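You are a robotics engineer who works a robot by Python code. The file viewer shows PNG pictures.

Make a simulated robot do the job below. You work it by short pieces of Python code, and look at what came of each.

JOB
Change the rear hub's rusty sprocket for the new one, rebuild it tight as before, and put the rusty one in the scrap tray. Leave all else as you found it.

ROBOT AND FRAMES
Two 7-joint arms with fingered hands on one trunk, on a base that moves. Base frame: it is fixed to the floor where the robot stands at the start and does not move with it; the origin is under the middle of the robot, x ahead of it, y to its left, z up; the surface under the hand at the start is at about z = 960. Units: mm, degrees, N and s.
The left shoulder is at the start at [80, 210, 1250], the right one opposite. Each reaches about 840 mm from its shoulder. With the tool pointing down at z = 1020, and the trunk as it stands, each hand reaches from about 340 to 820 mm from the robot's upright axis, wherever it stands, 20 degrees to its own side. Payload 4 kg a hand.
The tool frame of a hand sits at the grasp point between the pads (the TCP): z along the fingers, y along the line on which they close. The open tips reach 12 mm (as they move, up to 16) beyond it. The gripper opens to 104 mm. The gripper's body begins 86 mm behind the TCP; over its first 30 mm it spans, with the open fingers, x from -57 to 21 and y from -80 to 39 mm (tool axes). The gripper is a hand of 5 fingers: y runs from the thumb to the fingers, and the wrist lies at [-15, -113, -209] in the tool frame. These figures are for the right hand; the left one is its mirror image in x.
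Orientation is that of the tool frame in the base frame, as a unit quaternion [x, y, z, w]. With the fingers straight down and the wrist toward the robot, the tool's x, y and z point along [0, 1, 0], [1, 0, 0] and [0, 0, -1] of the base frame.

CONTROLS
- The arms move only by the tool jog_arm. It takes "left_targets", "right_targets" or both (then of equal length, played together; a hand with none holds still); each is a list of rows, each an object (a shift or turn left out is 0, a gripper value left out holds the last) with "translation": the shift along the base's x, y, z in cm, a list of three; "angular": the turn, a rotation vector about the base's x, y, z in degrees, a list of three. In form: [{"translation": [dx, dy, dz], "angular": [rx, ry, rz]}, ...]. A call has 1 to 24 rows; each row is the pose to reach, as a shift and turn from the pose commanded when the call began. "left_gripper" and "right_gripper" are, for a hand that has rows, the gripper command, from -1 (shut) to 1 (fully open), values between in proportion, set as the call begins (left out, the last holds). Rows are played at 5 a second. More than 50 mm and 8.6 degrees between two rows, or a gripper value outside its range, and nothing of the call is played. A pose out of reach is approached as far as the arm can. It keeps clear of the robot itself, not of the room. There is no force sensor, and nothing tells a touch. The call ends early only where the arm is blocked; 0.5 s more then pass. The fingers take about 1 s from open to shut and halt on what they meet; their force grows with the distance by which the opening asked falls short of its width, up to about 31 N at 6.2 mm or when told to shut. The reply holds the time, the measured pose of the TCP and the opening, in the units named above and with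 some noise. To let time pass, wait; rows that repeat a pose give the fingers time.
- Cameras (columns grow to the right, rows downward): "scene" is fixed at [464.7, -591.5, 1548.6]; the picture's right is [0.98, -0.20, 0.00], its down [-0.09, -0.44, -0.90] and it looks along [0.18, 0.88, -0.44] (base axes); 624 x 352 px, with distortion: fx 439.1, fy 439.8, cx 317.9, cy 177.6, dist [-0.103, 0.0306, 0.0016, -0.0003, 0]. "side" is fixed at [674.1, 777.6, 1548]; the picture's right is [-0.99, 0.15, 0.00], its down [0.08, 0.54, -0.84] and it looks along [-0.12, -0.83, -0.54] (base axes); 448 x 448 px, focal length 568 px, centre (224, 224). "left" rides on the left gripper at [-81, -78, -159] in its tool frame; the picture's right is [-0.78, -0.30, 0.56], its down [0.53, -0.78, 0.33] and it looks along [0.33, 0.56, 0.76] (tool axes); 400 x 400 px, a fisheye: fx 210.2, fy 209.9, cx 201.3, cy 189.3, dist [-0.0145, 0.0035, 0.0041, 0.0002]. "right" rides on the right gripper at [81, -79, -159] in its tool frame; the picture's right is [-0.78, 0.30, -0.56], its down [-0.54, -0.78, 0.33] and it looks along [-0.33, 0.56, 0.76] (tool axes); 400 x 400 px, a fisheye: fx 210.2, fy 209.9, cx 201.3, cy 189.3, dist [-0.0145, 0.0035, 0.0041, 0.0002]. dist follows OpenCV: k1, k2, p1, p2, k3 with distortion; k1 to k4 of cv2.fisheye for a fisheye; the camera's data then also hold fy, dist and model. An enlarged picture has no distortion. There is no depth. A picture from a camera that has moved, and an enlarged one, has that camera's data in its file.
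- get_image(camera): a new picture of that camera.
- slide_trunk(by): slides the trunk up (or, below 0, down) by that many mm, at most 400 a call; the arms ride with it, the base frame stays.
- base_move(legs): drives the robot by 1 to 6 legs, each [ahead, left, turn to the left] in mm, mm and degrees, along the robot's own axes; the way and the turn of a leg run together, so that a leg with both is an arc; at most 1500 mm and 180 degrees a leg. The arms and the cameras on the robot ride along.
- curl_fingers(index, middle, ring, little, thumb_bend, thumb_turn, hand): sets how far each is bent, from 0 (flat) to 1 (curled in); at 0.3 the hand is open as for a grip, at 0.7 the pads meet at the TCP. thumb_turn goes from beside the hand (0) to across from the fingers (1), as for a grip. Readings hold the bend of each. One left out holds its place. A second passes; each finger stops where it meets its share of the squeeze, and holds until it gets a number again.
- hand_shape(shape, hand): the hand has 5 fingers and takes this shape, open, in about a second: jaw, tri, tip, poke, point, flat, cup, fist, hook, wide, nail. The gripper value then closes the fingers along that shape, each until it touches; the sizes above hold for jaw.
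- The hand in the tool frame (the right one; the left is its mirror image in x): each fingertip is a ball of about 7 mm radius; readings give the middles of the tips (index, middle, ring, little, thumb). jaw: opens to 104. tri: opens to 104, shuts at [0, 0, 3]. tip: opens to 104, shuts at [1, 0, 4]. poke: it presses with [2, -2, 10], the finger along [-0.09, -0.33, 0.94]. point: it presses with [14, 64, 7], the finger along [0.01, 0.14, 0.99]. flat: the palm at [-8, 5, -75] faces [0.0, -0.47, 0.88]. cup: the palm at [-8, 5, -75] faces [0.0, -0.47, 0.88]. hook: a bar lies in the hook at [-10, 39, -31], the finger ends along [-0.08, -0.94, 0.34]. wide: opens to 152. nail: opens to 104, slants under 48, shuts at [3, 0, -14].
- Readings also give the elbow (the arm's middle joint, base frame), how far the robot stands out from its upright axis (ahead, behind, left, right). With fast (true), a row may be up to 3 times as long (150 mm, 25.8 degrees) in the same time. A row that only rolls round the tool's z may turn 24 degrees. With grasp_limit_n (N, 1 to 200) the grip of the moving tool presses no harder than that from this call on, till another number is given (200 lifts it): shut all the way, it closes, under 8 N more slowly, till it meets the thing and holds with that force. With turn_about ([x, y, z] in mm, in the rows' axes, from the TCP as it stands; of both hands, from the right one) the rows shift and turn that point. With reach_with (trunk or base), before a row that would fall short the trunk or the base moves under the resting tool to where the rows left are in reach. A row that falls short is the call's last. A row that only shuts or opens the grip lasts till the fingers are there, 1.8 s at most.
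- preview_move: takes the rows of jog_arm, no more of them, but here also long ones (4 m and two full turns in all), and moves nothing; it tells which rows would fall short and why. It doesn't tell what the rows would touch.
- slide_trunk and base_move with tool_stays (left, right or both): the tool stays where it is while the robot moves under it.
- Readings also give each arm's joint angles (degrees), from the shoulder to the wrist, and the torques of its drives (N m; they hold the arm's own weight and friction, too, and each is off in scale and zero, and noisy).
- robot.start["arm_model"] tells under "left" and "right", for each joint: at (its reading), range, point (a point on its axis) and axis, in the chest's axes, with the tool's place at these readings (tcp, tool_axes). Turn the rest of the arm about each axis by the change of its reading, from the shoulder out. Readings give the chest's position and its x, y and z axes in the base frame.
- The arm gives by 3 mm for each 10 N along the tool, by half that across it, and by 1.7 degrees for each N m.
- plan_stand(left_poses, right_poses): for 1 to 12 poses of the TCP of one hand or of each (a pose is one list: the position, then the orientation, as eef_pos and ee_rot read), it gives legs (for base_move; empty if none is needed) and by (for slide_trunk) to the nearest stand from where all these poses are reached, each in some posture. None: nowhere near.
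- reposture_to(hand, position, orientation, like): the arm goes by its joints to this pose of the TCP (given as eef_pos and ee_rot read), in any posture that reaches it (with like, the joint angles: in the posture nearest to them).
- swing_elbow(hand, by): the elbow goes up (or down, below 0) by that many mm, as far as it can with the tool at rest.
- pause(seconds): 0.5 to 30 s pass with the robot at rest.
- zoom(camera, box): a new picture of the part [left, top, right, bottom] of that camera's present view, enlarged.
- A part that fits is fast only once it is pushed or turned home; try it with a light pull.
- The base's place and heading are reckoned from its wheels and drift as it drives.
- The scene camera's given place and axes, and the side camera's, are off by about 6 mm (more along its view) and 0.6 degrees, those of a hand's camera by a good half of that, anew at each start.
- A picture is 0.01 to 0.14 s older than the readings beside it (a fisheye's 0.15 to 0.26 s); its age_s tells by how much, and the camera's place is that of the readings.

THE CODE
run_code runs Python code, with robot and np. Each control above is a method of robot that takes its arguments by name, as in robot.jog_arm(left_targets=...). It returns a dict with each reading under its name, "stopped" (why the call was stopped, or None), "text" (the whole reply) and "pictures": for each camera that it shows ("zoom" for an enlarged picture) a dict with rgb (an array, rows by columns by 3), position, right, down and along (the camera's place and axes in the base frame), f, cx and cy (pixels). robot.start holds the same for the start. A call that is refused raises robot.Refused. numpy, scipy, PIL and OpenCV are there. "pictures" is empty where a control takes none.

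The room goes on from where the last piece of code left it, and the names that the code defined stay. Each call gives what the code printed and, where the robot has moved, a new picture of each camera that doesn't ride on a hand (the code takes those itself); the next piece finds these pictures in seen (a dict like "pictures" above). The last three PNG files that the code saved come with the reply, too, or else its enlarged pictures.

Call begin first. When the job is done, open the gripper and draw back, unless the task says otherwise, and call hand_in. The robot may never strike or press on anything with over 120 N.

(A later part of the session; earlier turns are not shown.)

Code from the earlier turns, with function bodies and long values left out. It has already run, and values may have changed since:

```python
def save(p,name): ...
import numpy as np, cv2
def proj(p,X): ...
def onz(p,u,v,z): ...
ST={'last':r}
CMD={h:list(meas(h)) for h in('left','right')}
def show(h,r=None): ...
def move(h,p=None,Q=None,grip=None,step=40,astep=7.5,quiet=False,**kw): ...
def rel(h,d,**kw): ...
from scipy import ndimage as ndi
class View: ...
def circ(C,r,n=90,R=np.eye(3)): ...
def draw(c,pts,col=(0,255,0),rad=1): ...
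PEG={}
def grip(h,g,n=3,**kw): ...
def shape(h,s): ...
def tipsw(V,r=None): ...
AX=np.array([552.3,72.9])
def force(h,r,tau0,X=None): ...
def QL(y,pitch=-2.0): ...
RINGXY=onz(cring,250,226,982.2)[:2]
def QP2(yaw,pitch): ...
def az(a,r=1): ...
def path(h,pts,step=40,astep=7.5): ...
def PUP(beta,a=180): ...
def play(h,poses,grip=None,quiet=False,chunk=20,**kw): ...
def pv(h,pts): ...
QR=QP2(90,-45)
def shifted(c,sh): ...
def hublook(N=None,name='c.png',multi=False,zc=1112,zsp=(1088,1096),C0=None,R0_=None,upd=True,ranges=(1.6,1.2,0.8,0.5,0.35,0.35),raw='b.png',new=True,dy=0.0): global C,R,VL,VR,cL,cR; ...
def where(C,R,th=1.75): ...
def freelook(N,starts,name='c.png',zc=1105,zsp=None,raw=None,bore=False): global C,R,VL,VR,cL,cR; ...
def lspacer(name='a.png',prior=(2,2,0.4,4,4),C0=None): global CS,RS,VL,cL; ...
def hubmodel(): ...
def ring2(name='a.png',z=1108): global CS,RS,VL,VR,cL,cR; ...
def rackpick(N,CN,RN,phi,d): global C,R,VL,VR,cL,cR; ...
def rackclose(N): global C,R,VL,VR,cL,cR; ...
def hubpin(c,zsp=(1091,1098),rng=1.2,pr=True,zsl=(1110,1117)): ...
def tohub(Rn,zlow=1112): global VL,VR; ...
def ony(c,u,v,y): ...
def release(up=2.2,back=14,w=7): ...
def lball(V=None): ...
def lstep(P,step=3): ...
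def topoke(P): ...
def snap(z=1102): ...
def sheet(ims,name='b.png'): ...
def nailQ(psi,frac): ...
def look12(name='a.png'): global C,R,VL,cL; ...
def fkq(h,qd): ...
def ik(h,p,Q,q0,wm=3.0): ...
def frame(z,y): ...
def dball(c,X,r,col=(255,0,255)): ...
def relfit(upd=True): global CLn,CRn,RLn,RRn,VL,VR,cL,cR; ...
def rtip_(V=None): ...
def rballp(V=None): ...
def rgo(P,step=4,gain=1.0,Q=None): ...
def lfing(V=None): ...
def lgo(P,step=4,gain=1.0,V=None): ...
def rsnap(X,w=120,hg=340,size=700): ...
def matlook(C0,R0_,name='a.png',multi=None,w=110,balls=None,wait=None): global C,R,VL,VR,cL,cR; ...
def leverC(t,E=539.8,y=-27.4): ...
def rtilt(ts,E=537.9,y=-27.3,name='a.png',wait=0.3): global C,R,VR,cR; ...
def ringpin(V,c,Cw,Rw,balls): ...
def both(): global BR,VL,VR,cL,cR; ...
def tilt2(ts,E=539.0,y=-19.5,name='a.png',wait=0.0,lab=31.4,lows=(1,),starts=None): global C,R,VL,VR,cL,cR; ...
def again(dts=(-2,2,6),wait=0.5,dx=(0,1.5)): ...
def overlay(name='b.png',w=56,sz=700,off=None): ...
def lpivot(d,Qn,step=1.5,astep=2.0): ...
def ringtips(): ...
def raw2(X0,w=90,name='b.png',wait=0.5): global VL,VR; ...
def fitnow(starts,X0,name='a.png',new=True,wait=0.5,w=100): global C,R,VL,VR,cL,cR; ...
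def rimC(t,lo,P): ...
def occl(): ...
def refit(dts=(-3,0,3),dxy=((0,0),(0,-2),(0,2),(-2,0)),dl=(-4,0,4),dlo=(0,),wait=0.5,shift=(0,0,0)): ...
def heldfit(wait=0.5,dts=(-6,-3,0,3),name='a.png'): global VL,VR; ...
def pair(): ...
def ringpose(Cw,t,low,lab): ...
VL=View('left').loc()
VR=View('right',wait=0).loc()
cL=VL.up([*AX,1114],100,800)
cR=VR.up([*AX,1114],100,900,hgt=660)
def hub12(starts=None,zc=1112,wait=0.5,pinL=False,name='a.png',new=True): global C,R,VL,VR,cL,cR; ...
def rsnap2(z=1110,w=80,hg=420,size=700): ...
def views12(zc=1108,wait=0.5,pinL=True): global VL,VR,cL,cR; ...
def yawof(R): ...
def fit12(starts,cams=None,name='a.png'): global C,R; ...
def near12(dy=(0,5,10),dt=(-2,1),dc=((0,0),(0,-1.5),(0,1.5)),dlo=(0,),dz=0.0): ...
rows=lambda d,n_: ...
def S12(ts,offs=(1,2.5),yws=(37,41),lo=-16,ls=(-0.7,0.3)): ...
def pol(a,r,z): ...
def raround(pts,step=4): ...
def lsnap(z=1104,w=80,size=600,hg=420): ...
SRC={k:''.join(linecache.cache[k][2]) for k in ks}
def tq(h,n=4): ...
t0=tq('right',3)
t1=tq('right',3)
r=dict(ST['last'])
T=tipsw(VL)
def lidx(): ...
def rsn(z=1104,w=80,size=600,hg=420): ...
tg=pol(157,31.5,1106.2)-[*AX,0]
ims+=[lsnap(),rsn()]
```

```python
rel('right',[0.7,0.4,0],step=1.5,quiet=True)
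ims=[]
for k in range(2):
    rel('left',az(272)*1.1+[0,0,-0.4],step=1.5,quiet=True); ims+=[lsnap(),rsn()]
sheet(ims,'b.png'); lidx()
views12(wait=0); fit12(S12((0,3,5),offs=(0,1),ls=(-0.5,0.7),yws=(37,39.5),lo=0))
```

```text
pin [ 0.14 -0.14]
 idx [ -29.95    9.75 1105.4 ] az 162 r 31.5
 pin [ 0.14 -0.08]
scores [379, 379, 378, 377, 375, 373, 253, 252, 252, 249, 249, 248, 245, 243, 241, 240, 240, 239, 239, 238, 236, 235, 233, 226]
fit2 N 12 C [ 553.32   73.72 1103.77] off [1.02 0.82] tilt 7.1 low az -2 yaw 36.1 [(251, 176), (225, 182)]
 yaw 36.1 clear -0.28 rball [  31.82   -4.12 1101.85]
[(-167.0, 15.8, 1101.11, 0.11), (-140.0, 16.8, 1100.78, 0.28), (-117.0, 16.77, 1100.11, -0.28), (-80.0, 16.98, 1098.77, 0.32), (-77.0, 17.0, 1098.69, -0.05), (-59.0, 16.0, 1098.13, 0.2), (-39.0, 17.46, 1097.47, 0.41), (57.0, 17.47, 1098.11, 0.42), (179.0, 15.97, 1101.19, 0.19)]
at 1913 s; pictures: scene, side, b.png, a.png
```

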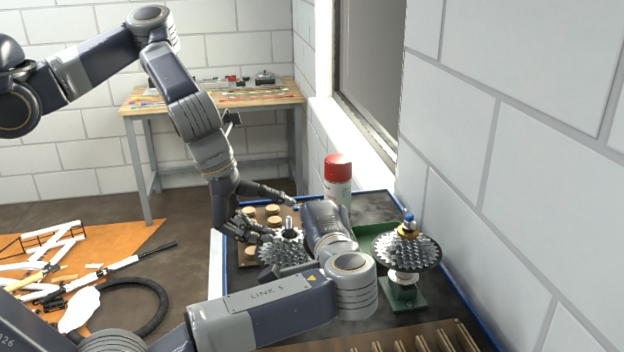

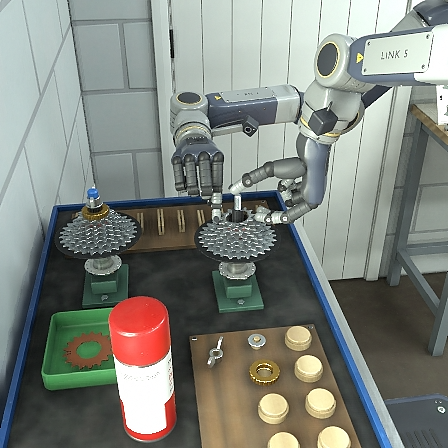

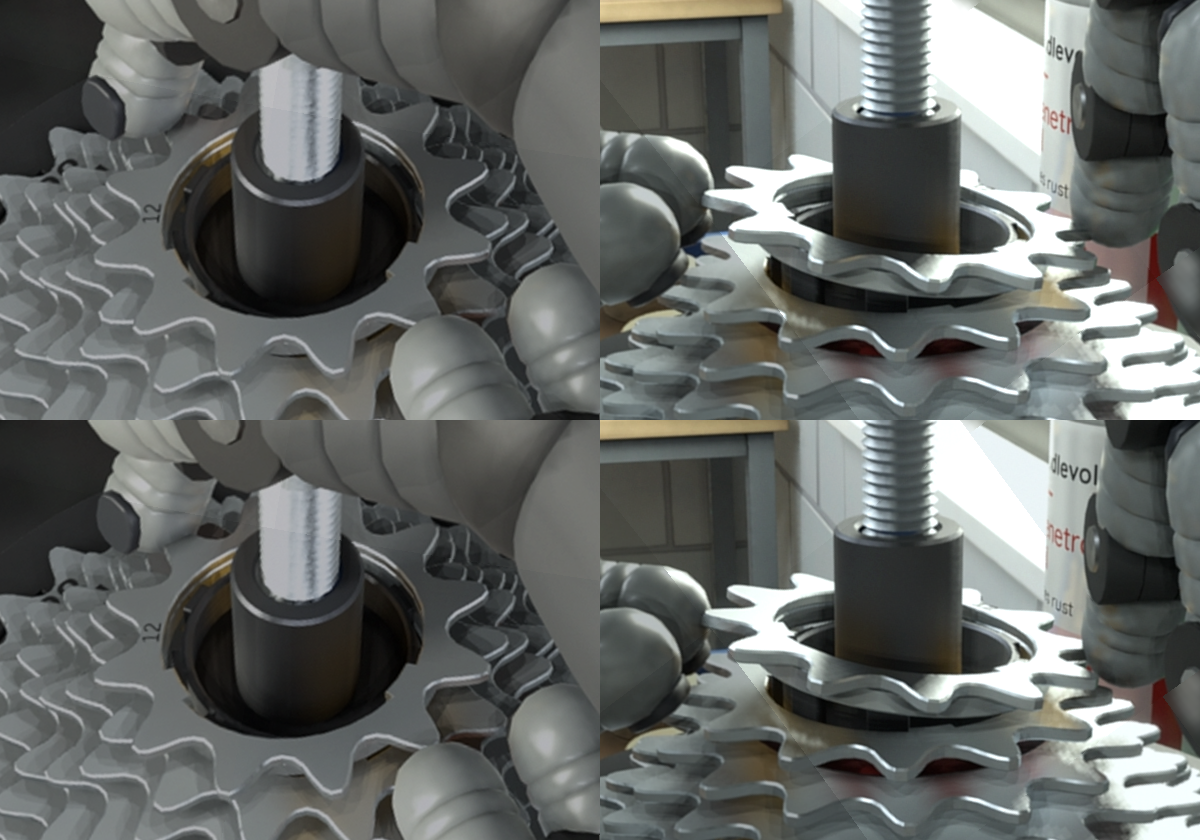

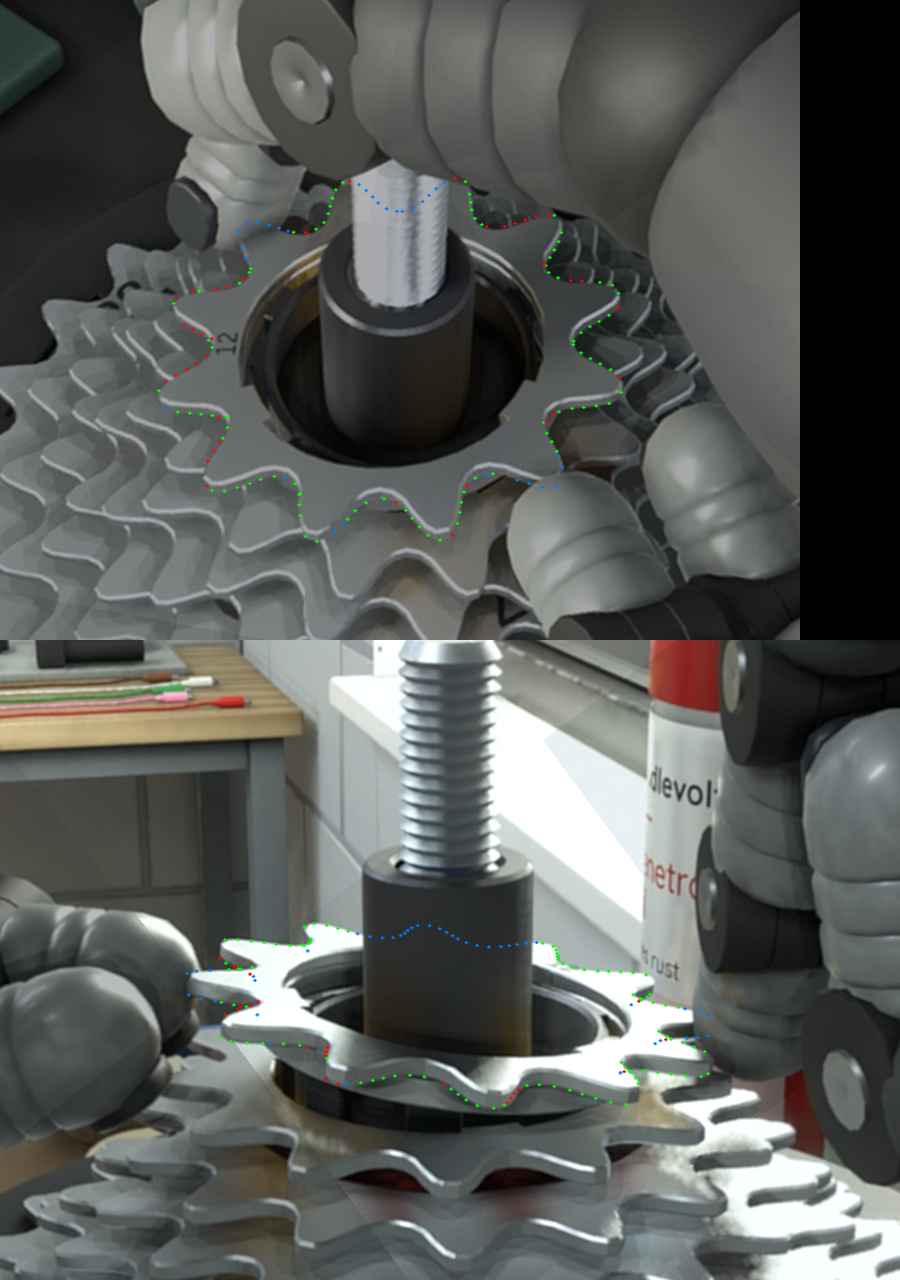

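```python
print(np.round(tipsw(VR)-[*AX,0],1))
rel('left',np.r_[12*az(160)[:2],3],step=3,quiet=True)
rel('right',[5,0,0.5],step=2,quiet=True)
raround([pol(0,41,1103),pol(18,41,1103.5),pol(36,40,1103.5)],step=4)
rgo(pol(36,36,1103.0),step=2)
views12(); fit12(S12((0,4,7),offs=(0,1),ls=(-0.5,0.7),yws=(36,39.5),lo=0))
```

```text
[[  31.9   -6.1 1100.2]
 [  42.6  -43.  1133.5]
 [  59.1  -51.2 1135.9]
 [  70.4  -56.7 1140.4]
 [  27.4  -38.1 1129.3]]
 rball [ 583.92   97.61 1103.52] e [-2.49 -3.55 -0.52]
 pin [0.2  0.14]
scores [402, 401, 401, 401, 400, 400, 399, 399, 399, 399, 393, 390, 257, 247, 246, 242, 236, 234, 233, 229, 225, 220, 219, 210]
fit2 N 12 C [ 553.37   73.57 1103.64] off [1.07 0.67] tilt 6.2 low az -1 yaw 36.5 [(240, 190), (237, 206)]
 yaw 36.5 clear -0.19 rball [  30.2    20.66 1102.76]
[(-166.0, 15.74, 1100.72, -0.06), (-141.0, 16.82, 1100.48, -0.02), (-117.0, 16.86, 1099.89, -0.19), (-80.0, 17.16, 1098.73, 0.4), (-79.0, 17.17, 1098.7, 0.12), (-59.0, 16.21, 1098.16, 0.41), (59.0, 17.4, 1098.14, 0.35), (159.0, 17.33, 1100.84, 0.39), (179.0, 15.88, 1100.79, 0.08)]
at 1920 s; pictures: scene, side, a.png
```

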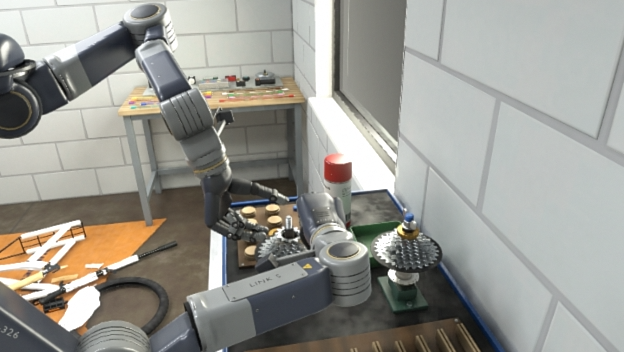

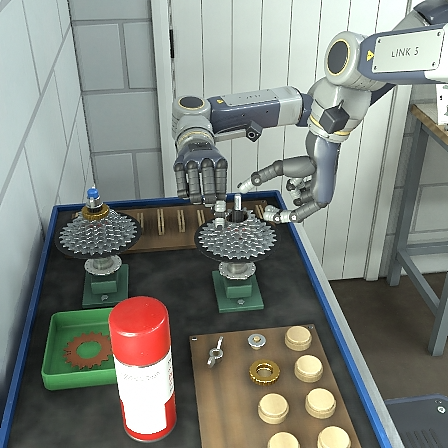

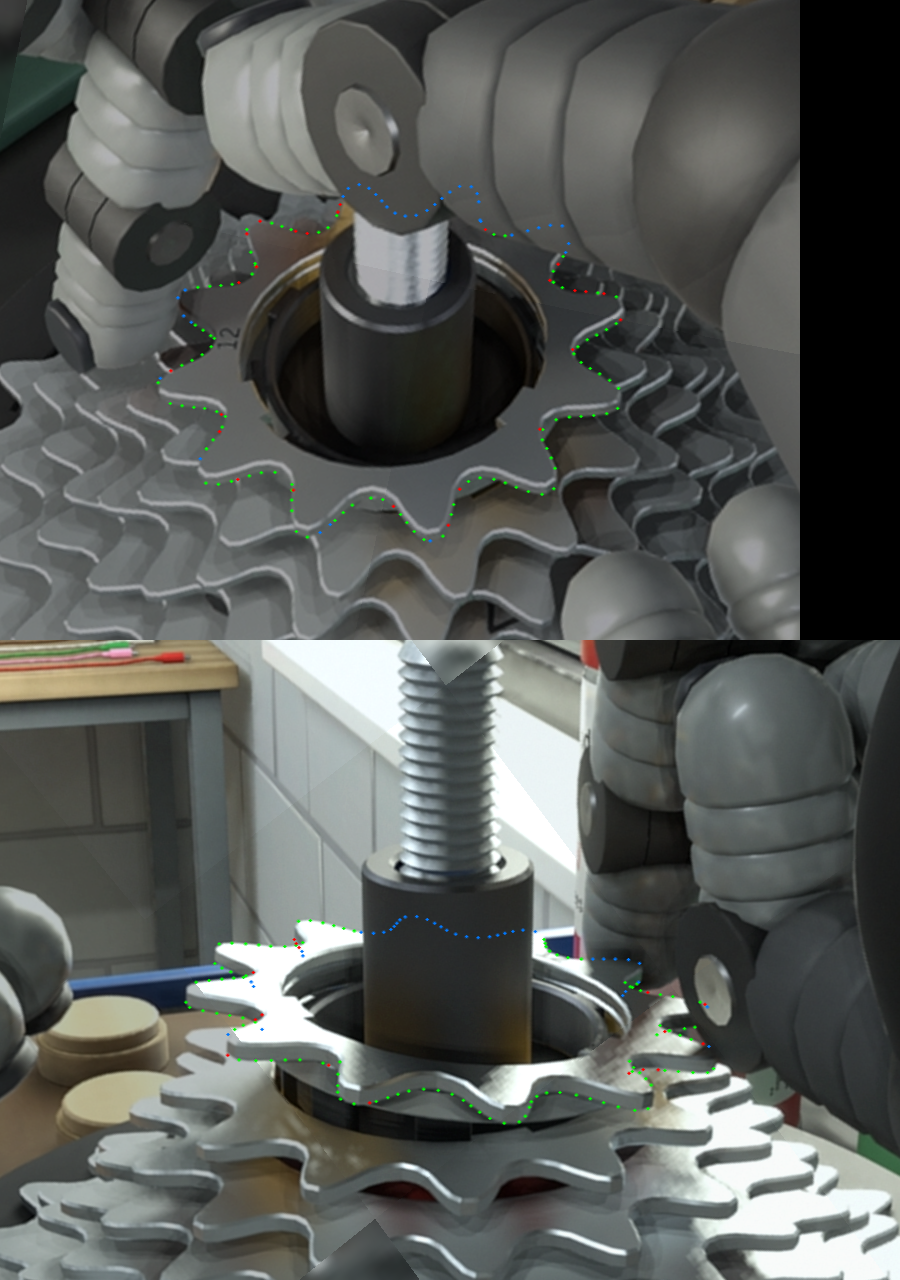

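```python
ims=[]
rel('right',[-4.6,-0.2,-0.8],step=1.6,quiet=True); ims+=[lsnap(),rsn()]
rel('right',[-1.3,-0.1,0],step=1.6,quiet=True); ims+=[lsnap(),rsn()]
sheet(ims,'b.png')
views12(wait=0); fit12(S12((0,4,7),offs=(0,1),ls=(-0.5,0.7),yws=(36,39.5),lo=0))
```

```text
pin [0.31 0.14]
scores [315, 315, 315, 315, 315, 314, 314, 312, 312, 309, 242, 232, 228, 222, 221, 215, 215, 206, 205, 198, 198, 194, 186, 183]
fit2 N 12 C [ 553.59   73.19 1103.55] off [1.29 0.29] tilt 6.4 low az 0 yaw 35.5 [(212, 138), (211, 172)]
 yaw 35.6 clear -0.17 rball [  24.85   21.29 1101.82]
[(-165.0, 15.63, 1100.73, -0.17), (-141.0, 16.9, 1100.51, 0.01), (-118.0, 17.09, 1099.94, 0.04), (-60.0, 16.64, 1098.1, 0.19), (-59.0, 16.76, 1100.41, 0.42), (58.0, 17.16, 1098.01, 0.11), (139.0, 17.27, 1100.48, 0.22), (159.0, 17.02, 1100.81, 0.38), (179.0, 15.67, 1100.78, -0.13)]
at 1923 s; pictures: scene, side, b.png, a.png
```

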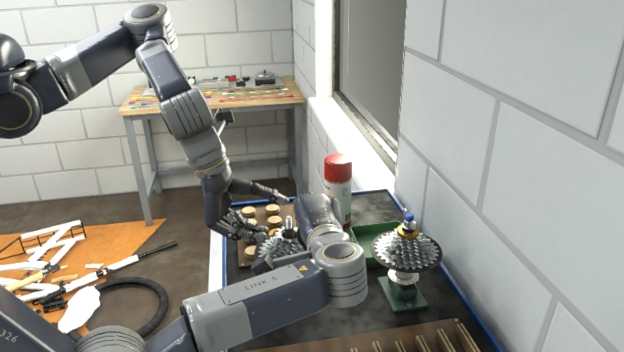

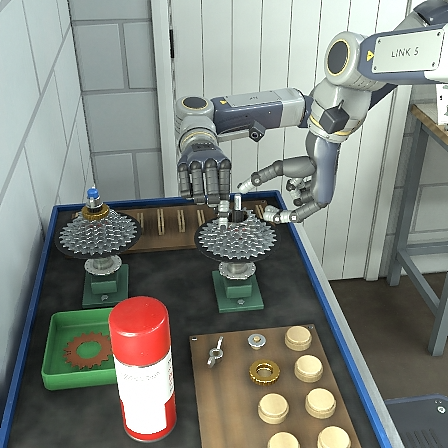

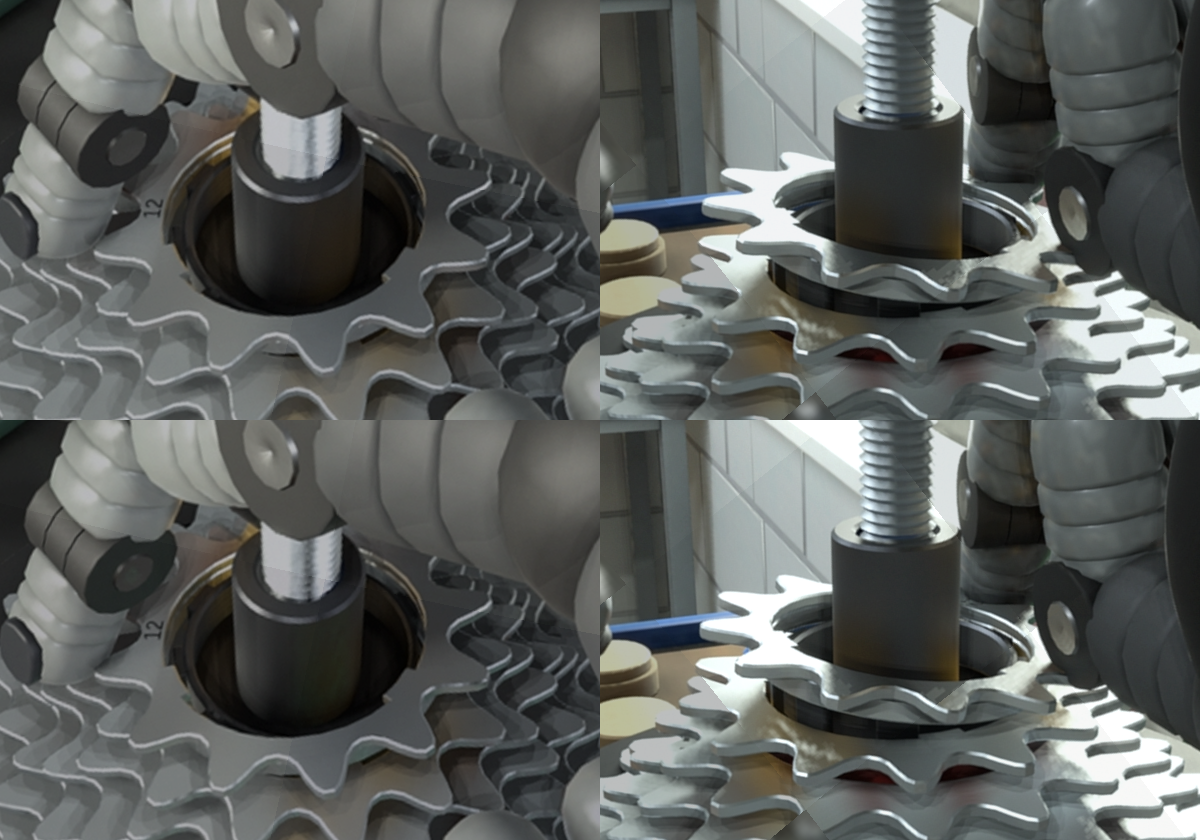

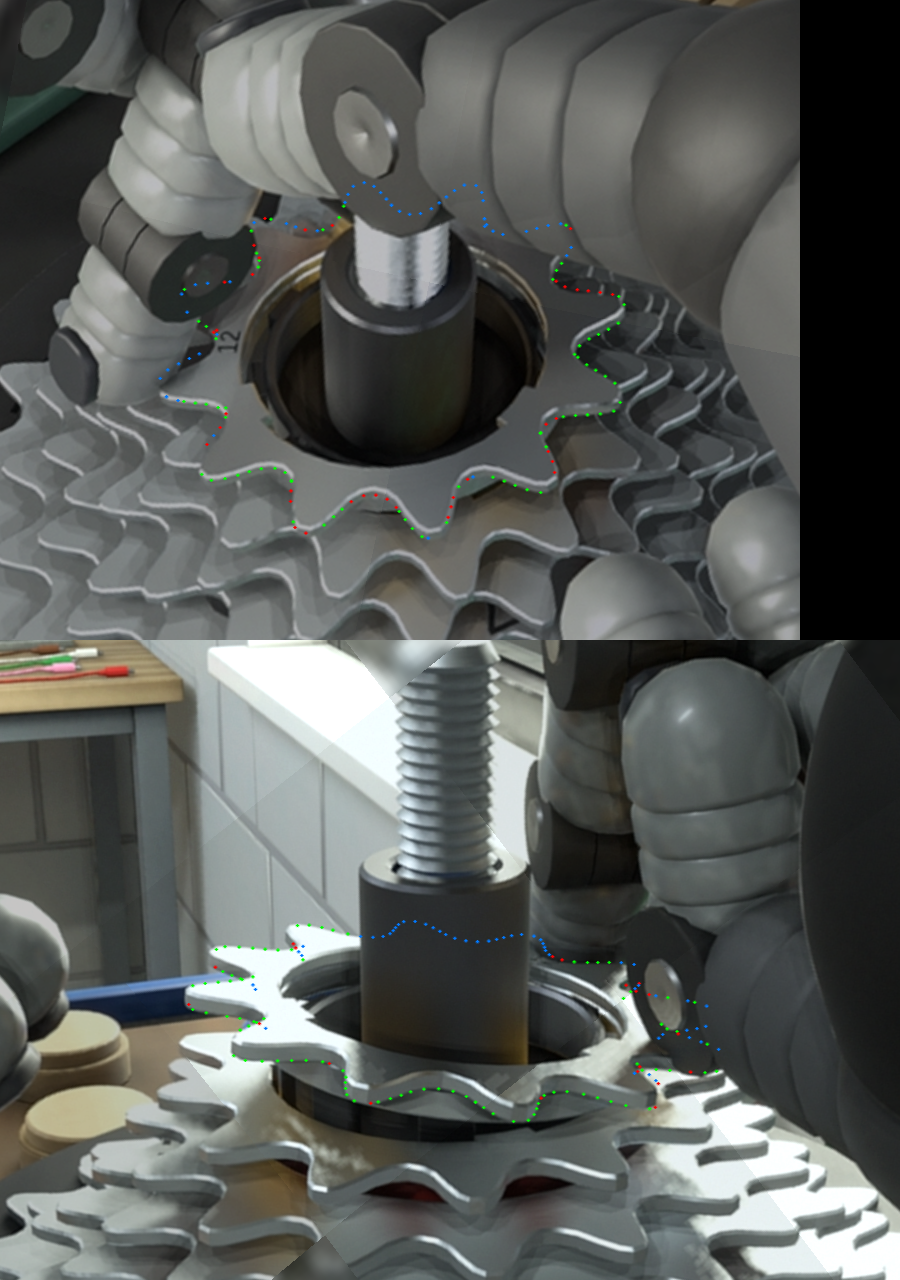

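```python
ims=[]
for k in range(2):
    rel('right',[-1.2,-0.2,0],step=1.6,quiet=True); ims+=[lsnap(),rsn()]
sheet(ims,'b.png')
views12(wait=0); fit12(S12((0,4,7),offs=(0,1),ls=(-0.5,0.7),yws=(36,39.5),lo=0))
```

```text
pin [ 0.14 -0.08]
scores [343, 296, 293, 292, 291, 286, 285, 284, 283, 283, 282, 282, 279, 278, 276, 275, 241, 236, 233, 233, 230, 230, 226, 225]
fit2 N 12 C [ 551.99   72.76 1101.34] off [-0.31 -0.14] tilt 0.5 low az -17 yaw 39.1 [(237, 190), (225, 187)]
 yaw 39.1 clear 0.07 rball [  22.6    21.   1102.37]
[(-61.0, 16.49, 1096.59, 0.07), (-20.0, 17.47, 1096.54, 0.42), (0.0, 17.41, 1096.55, 0.4), (19.0, 17.38, 1096.57, 0.33), (20.0, 17.4, 1098.89, 0.44), (40.0, 17.4, 1096.61, 0.35)]
at 1925 s; pictures: scene, side, b.png, a.png
```

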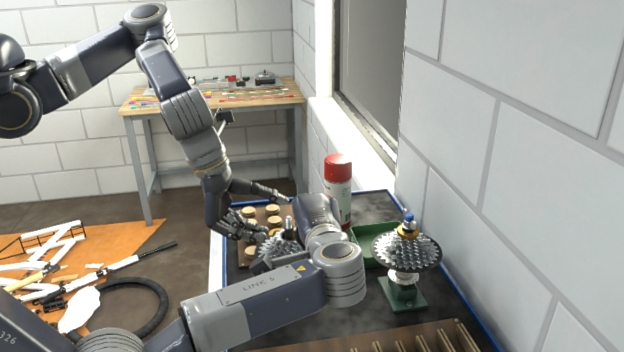

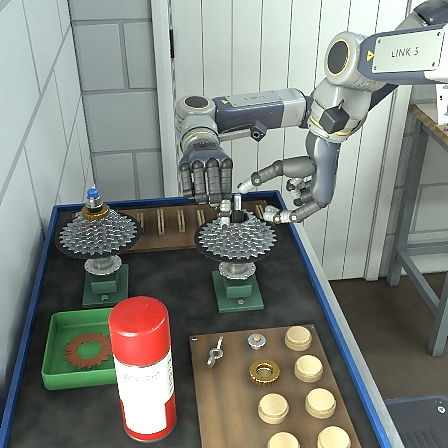

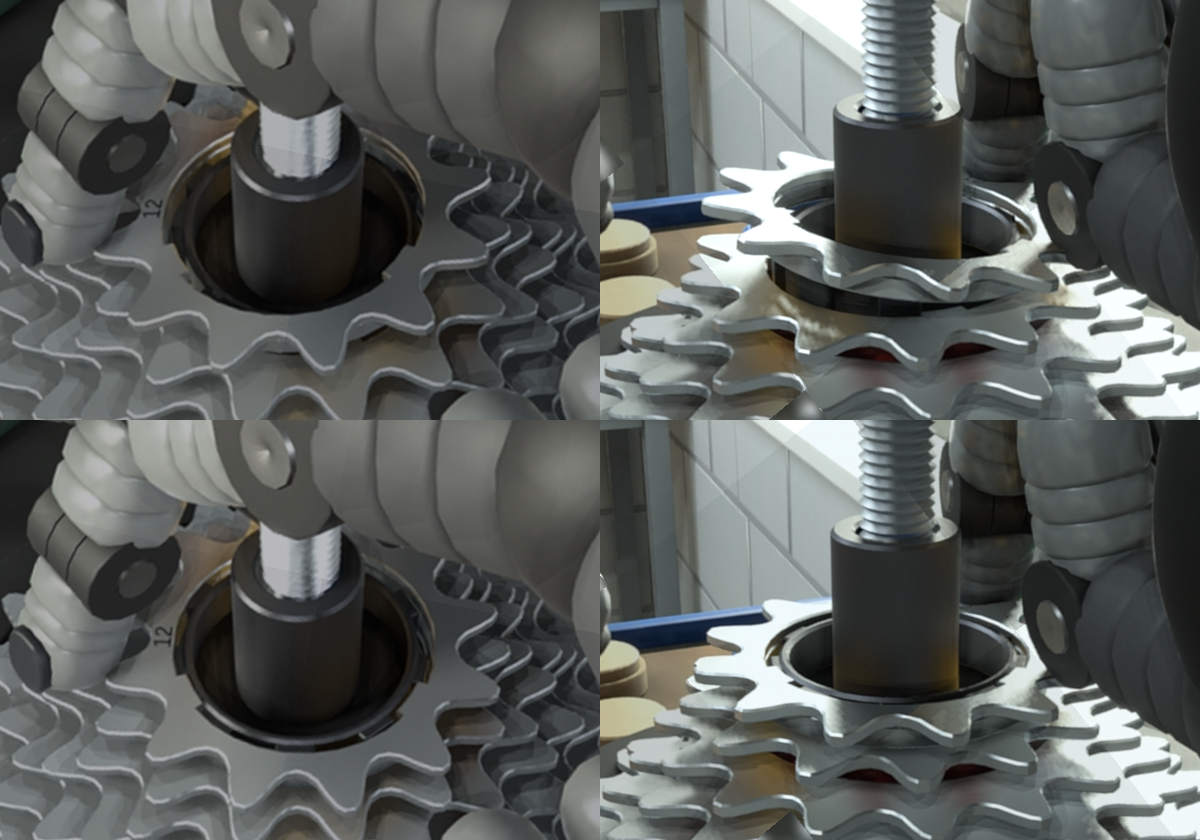

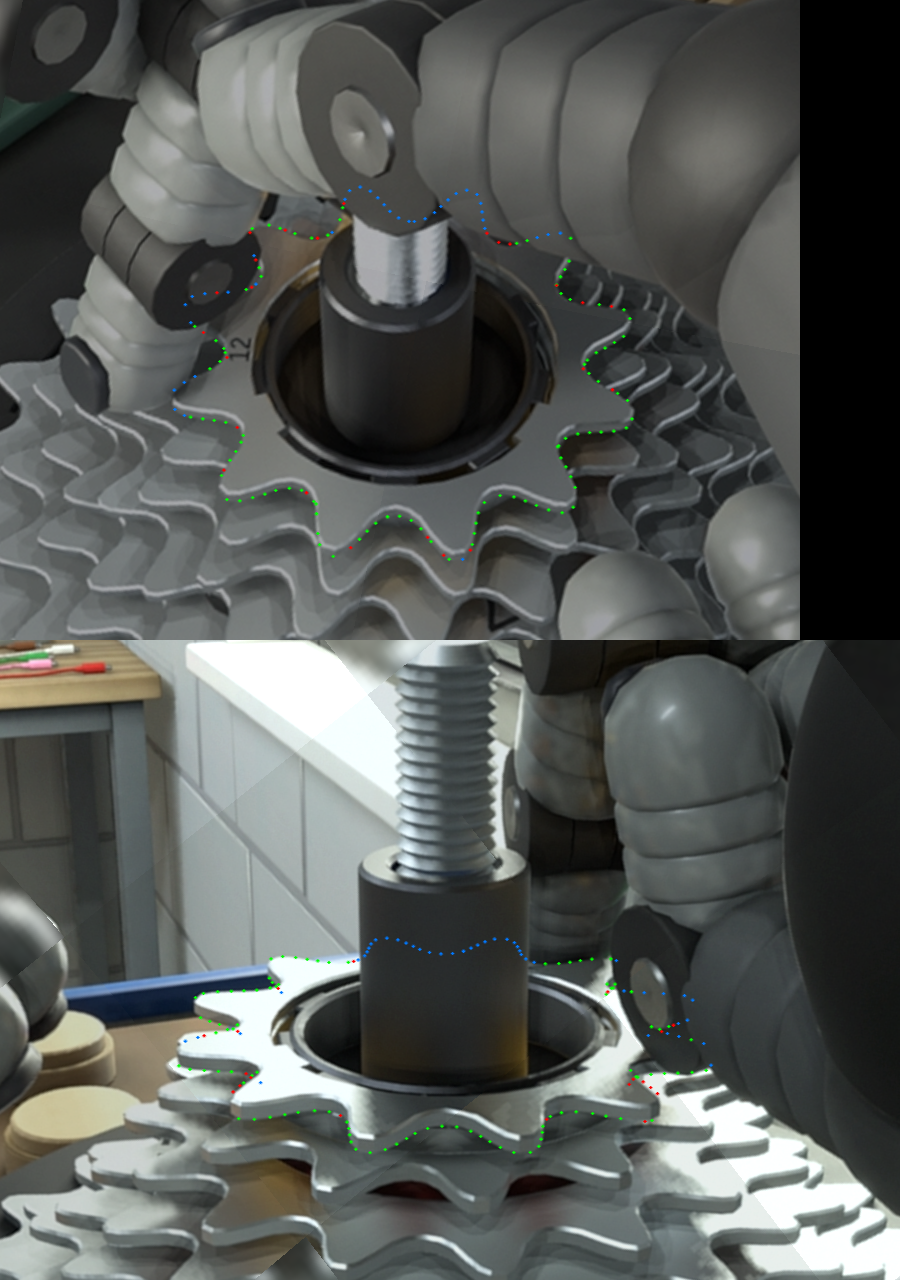

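```python
rel('right',[6,1,0.5],step=2,quiet=True); rel('right',[14,0,6],step=6,quiet=True)
move('right',[622,30,1110],QR,step=15,quiet=True); move('right',[622,-12,1104],QR,step=15,quiet=True)
views12(); fit12(S12((0,),offs=(0,),ls=(0,),yws=(39.5,),lo=0))
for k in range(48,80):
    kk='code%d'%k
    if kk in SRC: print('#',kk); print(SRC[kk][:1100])
```

```text
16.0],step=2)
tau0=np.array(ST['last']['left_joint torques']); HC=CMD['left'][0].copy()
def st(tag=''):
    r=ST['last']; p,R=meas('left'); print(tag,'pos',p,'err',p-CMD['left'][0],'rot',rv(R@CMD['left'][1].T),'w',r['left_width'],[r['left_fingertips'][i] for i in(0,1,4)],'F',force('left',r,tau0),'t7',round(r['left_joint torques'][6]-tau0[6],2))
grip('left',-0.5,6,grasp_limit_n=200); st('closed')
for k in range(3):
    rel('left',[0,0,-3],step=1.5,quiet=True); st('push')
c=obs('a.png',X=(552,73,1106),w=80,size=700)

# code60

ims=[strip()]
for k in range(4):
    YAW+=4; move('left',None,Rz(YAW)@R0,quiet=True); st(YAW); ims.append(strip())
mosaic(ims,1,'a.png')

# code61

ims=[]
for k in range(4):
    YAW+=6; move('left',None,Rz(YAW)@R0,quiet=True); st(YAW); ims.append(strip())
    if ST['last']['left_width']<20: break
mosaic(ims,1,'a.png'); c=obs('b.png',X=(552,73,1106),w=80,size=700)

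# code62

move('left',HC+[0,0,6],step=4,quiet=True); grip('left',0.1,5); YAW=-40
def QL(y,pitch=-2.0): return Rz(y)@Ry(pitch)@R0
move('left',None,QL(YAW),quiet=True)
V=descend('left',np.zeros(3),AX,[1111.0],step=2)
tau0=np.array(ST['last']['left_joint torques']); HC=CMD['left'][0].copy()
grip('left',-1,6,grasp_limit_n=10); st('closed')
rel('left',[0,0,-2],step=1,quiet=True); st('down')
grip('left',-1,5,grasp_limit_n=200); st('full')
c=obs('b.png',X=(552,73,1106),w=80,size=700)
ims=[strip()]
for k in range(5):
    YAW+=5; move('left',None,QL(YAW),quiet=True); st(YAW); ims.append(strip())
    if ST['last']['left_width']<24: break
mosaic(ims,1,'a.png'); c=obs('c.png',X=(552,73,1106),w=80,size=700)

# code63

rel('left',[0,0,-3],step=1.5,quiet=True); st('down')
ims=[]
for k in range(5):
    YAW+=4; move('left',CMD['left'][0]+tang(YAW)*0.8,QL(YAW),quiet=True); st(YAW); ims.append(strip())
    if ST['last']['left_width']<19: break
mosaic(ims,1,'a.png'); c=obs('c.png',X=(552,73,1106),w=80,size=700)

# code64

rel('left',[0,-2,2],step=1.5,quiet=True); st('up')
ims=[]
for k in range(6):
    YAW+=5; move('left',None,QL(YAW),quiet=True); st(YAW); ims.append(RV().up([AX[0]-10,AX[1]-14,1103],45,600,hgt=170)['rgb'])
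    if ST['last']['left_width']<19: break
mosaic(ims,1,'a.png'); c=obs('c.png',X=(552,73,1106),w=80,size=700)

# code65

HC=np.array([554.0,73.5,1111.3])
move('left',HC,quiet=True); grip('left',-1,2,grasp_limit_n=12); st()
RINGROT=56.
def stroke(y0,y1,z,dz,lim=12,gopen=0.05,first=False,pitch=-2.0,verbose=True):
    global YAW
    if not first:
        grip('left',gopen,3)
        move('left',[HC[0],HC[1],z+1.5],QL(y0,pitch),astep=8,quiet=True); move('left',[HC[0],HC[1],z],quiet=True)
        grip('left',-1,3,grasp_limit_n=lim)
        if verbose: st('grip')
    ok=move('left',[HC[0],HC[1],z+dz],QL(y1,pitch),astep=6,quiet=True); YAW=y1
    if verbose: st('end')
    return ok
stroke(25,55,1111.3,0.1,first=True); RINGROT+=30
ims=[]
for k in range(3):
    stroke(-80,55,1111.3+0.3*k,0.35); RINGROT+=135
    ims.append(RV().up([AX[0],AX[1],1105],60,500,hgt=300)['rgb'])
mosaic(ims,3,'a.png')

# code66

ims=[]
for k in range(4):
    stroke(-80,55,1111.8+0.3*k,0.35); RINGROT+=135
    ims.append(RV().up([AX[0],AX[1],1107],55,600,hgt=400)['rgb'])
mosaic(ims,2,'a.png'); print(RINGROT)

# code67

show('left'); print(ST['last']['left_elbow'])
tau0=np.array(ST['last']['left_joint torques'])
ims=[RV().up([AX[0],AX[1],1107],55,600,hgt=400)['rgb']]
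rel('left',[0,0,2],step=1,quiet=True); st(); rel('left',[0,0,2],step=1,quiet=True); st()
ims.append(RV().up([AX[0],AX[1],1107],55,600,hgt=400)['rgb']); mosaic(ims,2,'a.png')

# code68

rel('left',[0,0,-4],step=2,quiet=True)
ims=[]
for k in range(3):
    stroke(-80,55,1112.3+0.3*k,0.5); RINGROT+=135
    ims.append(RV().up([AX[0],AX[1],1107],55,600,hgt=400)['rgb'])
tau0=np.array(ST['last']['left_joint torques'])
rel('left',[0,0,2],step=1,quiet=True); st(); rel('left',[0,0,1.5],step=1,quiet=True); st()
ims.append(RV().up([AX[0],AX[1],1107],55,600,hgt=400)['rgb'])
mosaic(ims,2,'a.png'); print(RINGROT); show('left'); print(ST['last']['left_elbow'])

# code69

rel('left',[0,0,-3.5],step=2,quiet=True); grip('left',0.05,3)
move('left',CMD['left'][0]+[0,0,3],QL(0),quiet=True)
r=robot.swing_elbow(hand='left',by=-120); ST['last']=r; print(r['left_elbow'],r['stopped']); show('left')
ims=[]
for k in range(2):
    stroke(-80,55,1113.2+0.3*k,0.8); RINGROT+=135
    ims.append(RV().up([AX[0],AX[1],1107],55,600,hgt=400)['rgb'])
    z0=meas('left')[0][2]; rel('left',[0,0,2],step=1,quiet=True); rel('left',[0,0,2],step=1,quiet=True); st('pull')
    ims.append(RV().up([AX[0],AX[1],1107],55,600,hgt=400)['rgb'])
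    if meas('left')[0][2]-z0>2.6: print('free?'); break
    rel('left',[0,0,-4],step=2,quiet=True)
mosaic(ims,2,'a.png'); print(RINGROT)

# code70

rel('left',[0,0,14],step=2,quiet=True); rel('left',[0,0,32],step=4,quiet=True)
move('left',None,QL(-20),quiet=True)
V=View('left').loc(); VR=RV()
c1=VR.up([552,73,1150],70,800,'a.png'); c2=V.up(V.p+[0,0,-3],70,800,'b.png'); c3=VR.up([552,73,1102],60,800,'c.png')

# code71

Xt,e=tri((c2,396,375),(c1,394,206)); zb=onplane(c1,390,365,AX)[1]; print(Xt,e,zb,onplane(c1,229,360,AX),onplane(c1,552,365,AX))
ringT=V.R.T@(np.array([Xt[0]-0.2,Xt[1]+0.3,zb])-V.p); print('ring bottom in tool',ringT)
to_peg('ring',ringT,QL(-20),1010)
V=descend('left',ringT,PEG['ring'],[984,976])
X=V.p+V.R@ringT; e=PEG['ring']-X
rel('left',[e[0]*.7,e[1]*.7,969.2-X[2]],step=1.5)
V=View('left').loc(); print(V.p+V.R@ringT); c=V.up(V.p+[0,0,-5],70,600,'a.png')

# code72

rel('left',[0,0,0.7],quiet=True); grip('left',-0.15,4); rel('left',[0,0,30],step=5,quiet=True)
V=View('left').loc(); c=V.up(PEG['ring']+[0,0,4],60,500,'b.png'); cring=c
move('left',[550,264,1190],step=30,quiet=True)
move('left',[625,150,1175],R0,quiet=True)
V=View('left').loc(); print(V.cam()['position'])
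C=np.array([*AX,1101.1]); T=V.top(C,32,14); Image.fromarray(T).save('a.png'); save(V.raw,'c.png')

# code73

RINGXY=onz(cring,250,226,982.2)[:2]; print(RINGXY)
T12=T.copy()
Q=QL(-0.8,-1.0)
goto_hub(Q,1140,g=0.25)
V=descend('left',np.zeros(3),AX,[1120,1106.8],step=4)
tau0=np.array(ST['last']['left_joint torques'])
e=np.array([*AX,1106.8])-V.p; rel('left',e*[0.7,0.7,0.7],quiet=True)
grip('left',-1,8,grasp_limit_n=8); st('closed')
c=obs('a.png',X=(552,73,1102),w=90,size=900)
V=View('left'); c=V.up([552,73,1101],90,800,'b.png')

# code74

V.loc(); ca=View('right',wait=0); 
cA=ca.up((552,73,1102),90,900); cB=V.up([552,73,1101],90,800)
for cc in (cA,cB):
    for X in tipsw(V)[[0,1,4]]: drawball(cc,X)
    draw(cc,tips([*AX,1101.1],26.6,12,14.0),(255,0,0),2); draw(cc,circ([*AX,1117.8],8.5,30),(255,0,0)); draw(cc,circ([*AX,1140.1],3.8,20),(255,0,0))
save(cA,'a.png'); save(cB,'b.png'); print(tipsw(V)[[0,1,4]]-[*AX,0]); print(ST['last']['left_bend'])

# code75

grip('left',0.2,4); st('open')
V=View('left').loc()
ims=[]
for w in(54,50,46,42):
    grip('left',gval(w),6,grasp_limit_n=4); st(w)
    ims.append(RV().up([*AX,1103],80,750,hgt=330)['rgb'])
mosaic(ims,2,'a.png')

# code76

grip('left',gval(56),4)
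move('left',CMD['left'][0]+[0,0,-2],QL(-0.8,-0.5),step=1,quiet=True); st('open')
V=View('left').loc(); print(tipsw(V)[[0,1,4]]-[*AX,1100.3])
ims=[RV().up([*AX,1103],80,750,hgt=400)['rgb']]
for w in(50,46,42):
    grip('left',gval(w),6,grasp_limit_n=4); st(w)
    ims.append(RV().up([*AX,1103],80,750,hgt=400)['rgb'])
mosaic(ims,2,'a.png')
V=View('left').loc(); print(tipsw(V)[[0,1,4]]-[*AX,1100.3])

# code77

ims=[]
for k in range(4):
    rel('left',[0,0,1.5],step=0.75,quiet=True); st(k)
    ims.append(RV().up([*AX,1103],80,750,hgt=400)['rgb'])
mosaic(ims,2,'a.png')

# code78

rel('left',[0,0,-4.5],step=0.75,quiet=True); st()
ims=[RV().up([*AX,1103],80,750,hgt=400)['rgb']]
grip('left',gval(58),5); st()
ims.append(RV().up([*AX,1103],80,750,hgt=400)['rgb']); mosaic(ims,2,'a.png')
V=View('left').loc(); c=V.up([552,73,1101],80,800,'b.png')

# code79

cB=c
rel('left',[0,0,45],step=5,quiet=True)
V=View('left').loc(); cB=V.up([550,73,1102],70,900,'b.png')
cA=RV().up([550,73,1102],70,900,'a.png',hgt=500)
at 1931 s; pictures: scene, side, a.png
```

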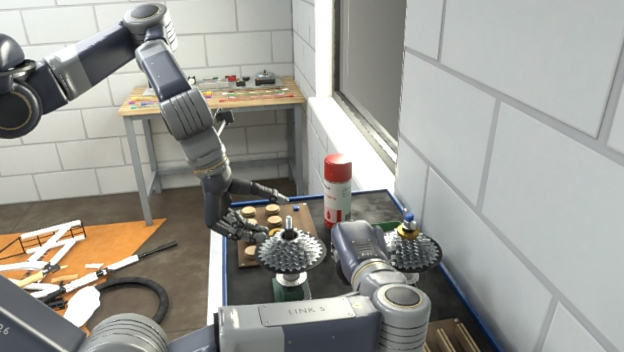

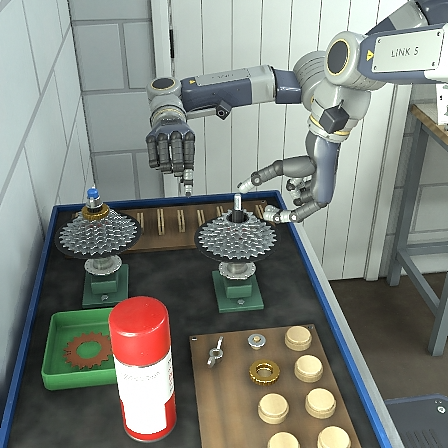

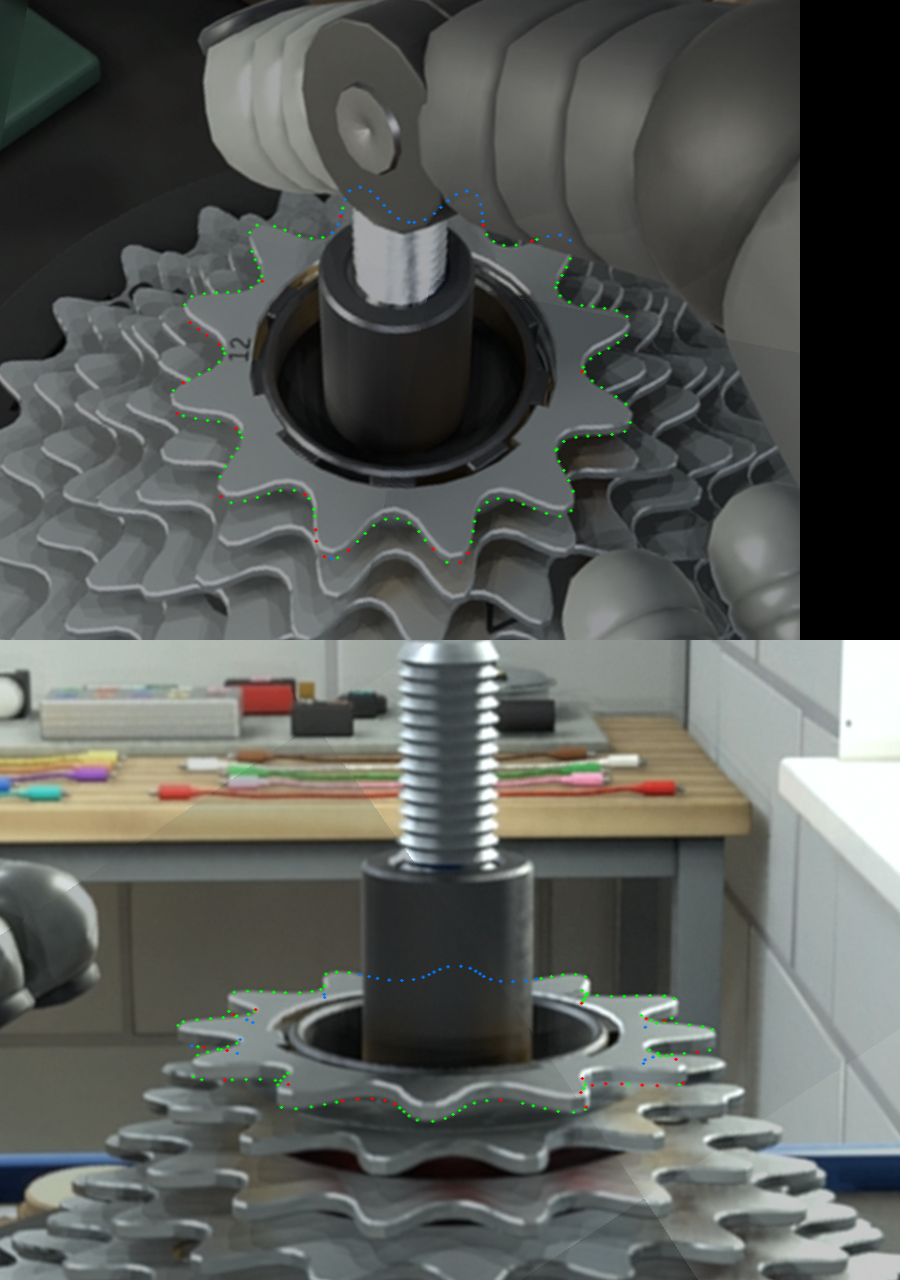

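```python
print(CMD['left'][0]); rel('left',[-15,0,15],step=8,quiet=True)
pts=[([485,80,1190],PUP(30,170)),([495,90,1210],QP2(-140,35))]
print(pv('left',pts))
play('left',path('left',pts,step=35),quiet=True)
shape('left','tri')
pts=[([495,100,1210],QP2(-100,10)),([505,120,1210],QP2(-50,0)),([545,215,1190],QL(-20))]
t=pv('left',pts); print(t); assert 'every row' in t
play('left',path('left',pts,step=35),grip=0.15,quiet=True); show('left'); print(ST['last']['left_elbow'])
move('left',[549.5,264.7,1190],step=30,quiet=True); move('left',[549.5,264.7,1030],step=25,quiet=True); show('left')
V=View('left').loc(); c=V.up(PEG['ring']+[0,0,4],70,700); 
draw(c,circ([*RINGXY,982],20,48),(255,0,0),1); save(c,'a.png'); save(V.raw,'b.png')
```

```text
[ 508.4    78.36 1120.01]
every row is in reach
every row is in reach
left t 1940.6 pos [ 544.7  214.5 1191.6] err [-0.3 -0.5  1.6] roterr [-0.03 -0.3   0.05] w 60.0 J [59.4, 99.2, -87.2, 98.8, 84.1, -54.7, 24.5] stop None
[213.9, 475.1, 1393.9]
left t 1944.0 pos [ 548.9  261.7 1031.9] err [-0.6 -3.   1.9] roterr [-0.09 -0.21 -0.04] w 60.0 J [63.7, 80.2, -102.8, 92.3, 68.8, -39.4, 16.8] stop None
left loc ['p1', 'p2', 'p3'] shift [ 0.45 -0.23  0.02 -0.09 -0.1   0.01] res 1.0216891424719183 tcp [ 548.92  261.83 1031.57]
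at 1944 s; pictures: scene, side, a.png, b.png
```

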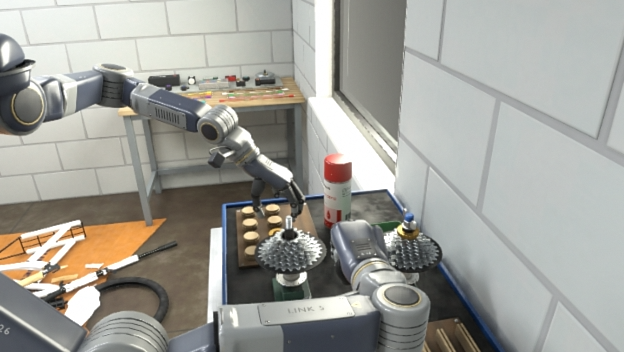

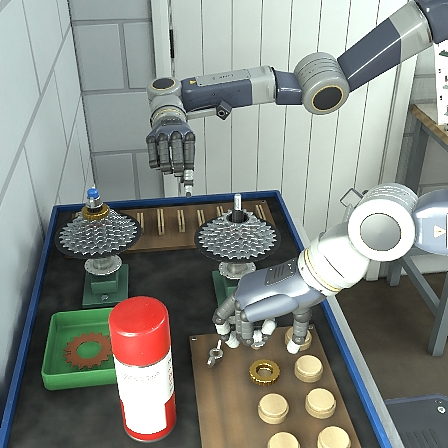

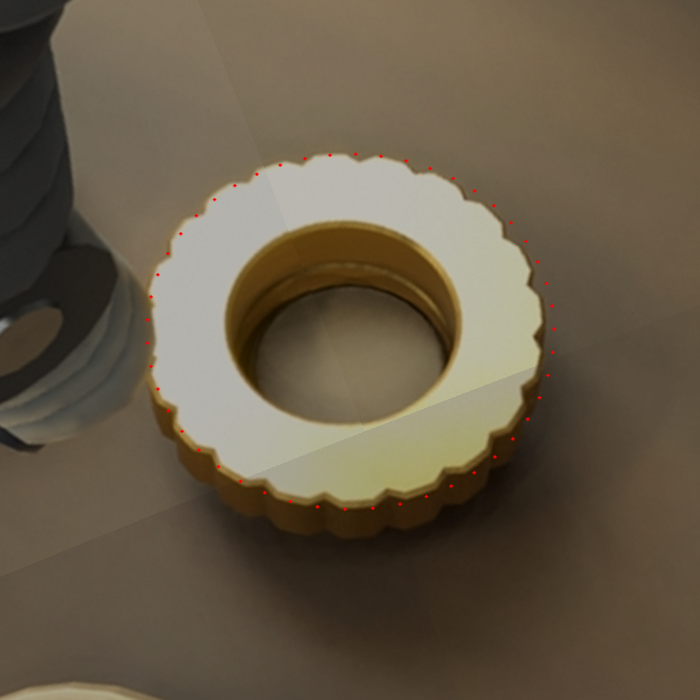

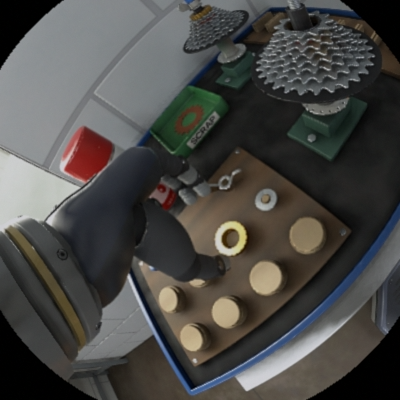

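```python
def circfit(c,C0,rs,z,rng=1.5,mask=None):
    # fit centre (x,y) of concentric circles radii rs at height z to image edges
    g=ndi.gaussian_filter(c['rgb'].astype(float),(1.2,1.2,0)); gy,gx=np.gradient(g,axis=(0,1))
    A=np.arange(0,360,5); best=(-1,)
    def sc(x,y):
        s=0
        for r in rs:
            X=np.array([[x+r*np.cos(np.radians(a)),y+r*np.sin(np.radians(a)),z] for a in A]); uv=proj(c,X); n=proj(c,np.c_[(X[:,:2]-[x,y])*1.01+[x,y],X[:,2]])-uv; n/=np.linalg.norm(n,axis=1)[:,None]
            v=np.zeros(len(A))
            for ch in range(3): v+=(ndi.map_coordinates(gx[...,ch],[uv[:,1],uv[:,0]],order=1)*n[:,0]+ndi.map_coordinates(gy[...,ch],[uv[:,1],uv[:,0]],order=1)*n[:,1])**2
            s+=(v**0.25).sum()
        return s
    x0,y0=C0[:2]
    for stp,R_ in((0.3,rng),(0.08,0.32)):
        for dx in np.arange(-R_,R_+1e-6,stp):
            for dy in np.arange(-R_,R_+1e-6,stp):
                s=sc(x0+dx,y0+dy)
                if s>best[0]: best=(s,x0+dx,y0+dy)
        x0,y0=best[1:]
    return np.array([x0,y0]),best[0]
c=V.up(PEG['ring']+[0,0,4],70,700)
for r in (11.4,11.6,11.8,12.0): print(r,circfit(c,RINGXY,[r],981.5))
print(onz(c,343,322,981.5))
grip('left',0.02,3)
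move('left',CMD['left'][0]+[0,2,-25],step=10,quiet=True)
V=View('left').loc(); c=V.up(PEG['ring']+[0,0,4],70,700); xy,_=circfit(c,RINGXY,[11.7],981.5); print(xy)
draw(c,circ([*xy,981.5],19.8,48),(255,0,0),1); draw(c,circ([*xy,981.5],11.7,48),(255,0,0),1); save(c,'a.png'); print(V.r['left_fingertips'])
```

```text
11.4 (array([547.66, 265.5 ]), np.float64(337.9129582175541))
11.6 (array([547.82, 265.36]), np.float64(383.5058263705551))
11.8 (array([547.82, 265.28]), np.float64(335.3098526720364))
12.0 (array([547.44, 265.2 ]), np.float64(230.05368463008628))
[547.61 265.22 981.5 ]
left loc ['p1', 'p2', 'p3'] shift [ 0.69 -0.48 -0.04 -0.04 -0.04  0.03] res 0.7512201912099519 tcp [ 549.98  264.2  1005.55]
[547.82 265.36]
[[-8.3, 33.5, 3.7], [8.9, 33.2, 3.8], [25.1, -6.8, -56.1], [37.4, -7.6, -62.6], [0.3, -34.2, 3.2]]
at 1947 s; pictures: scene, side, a.png
```

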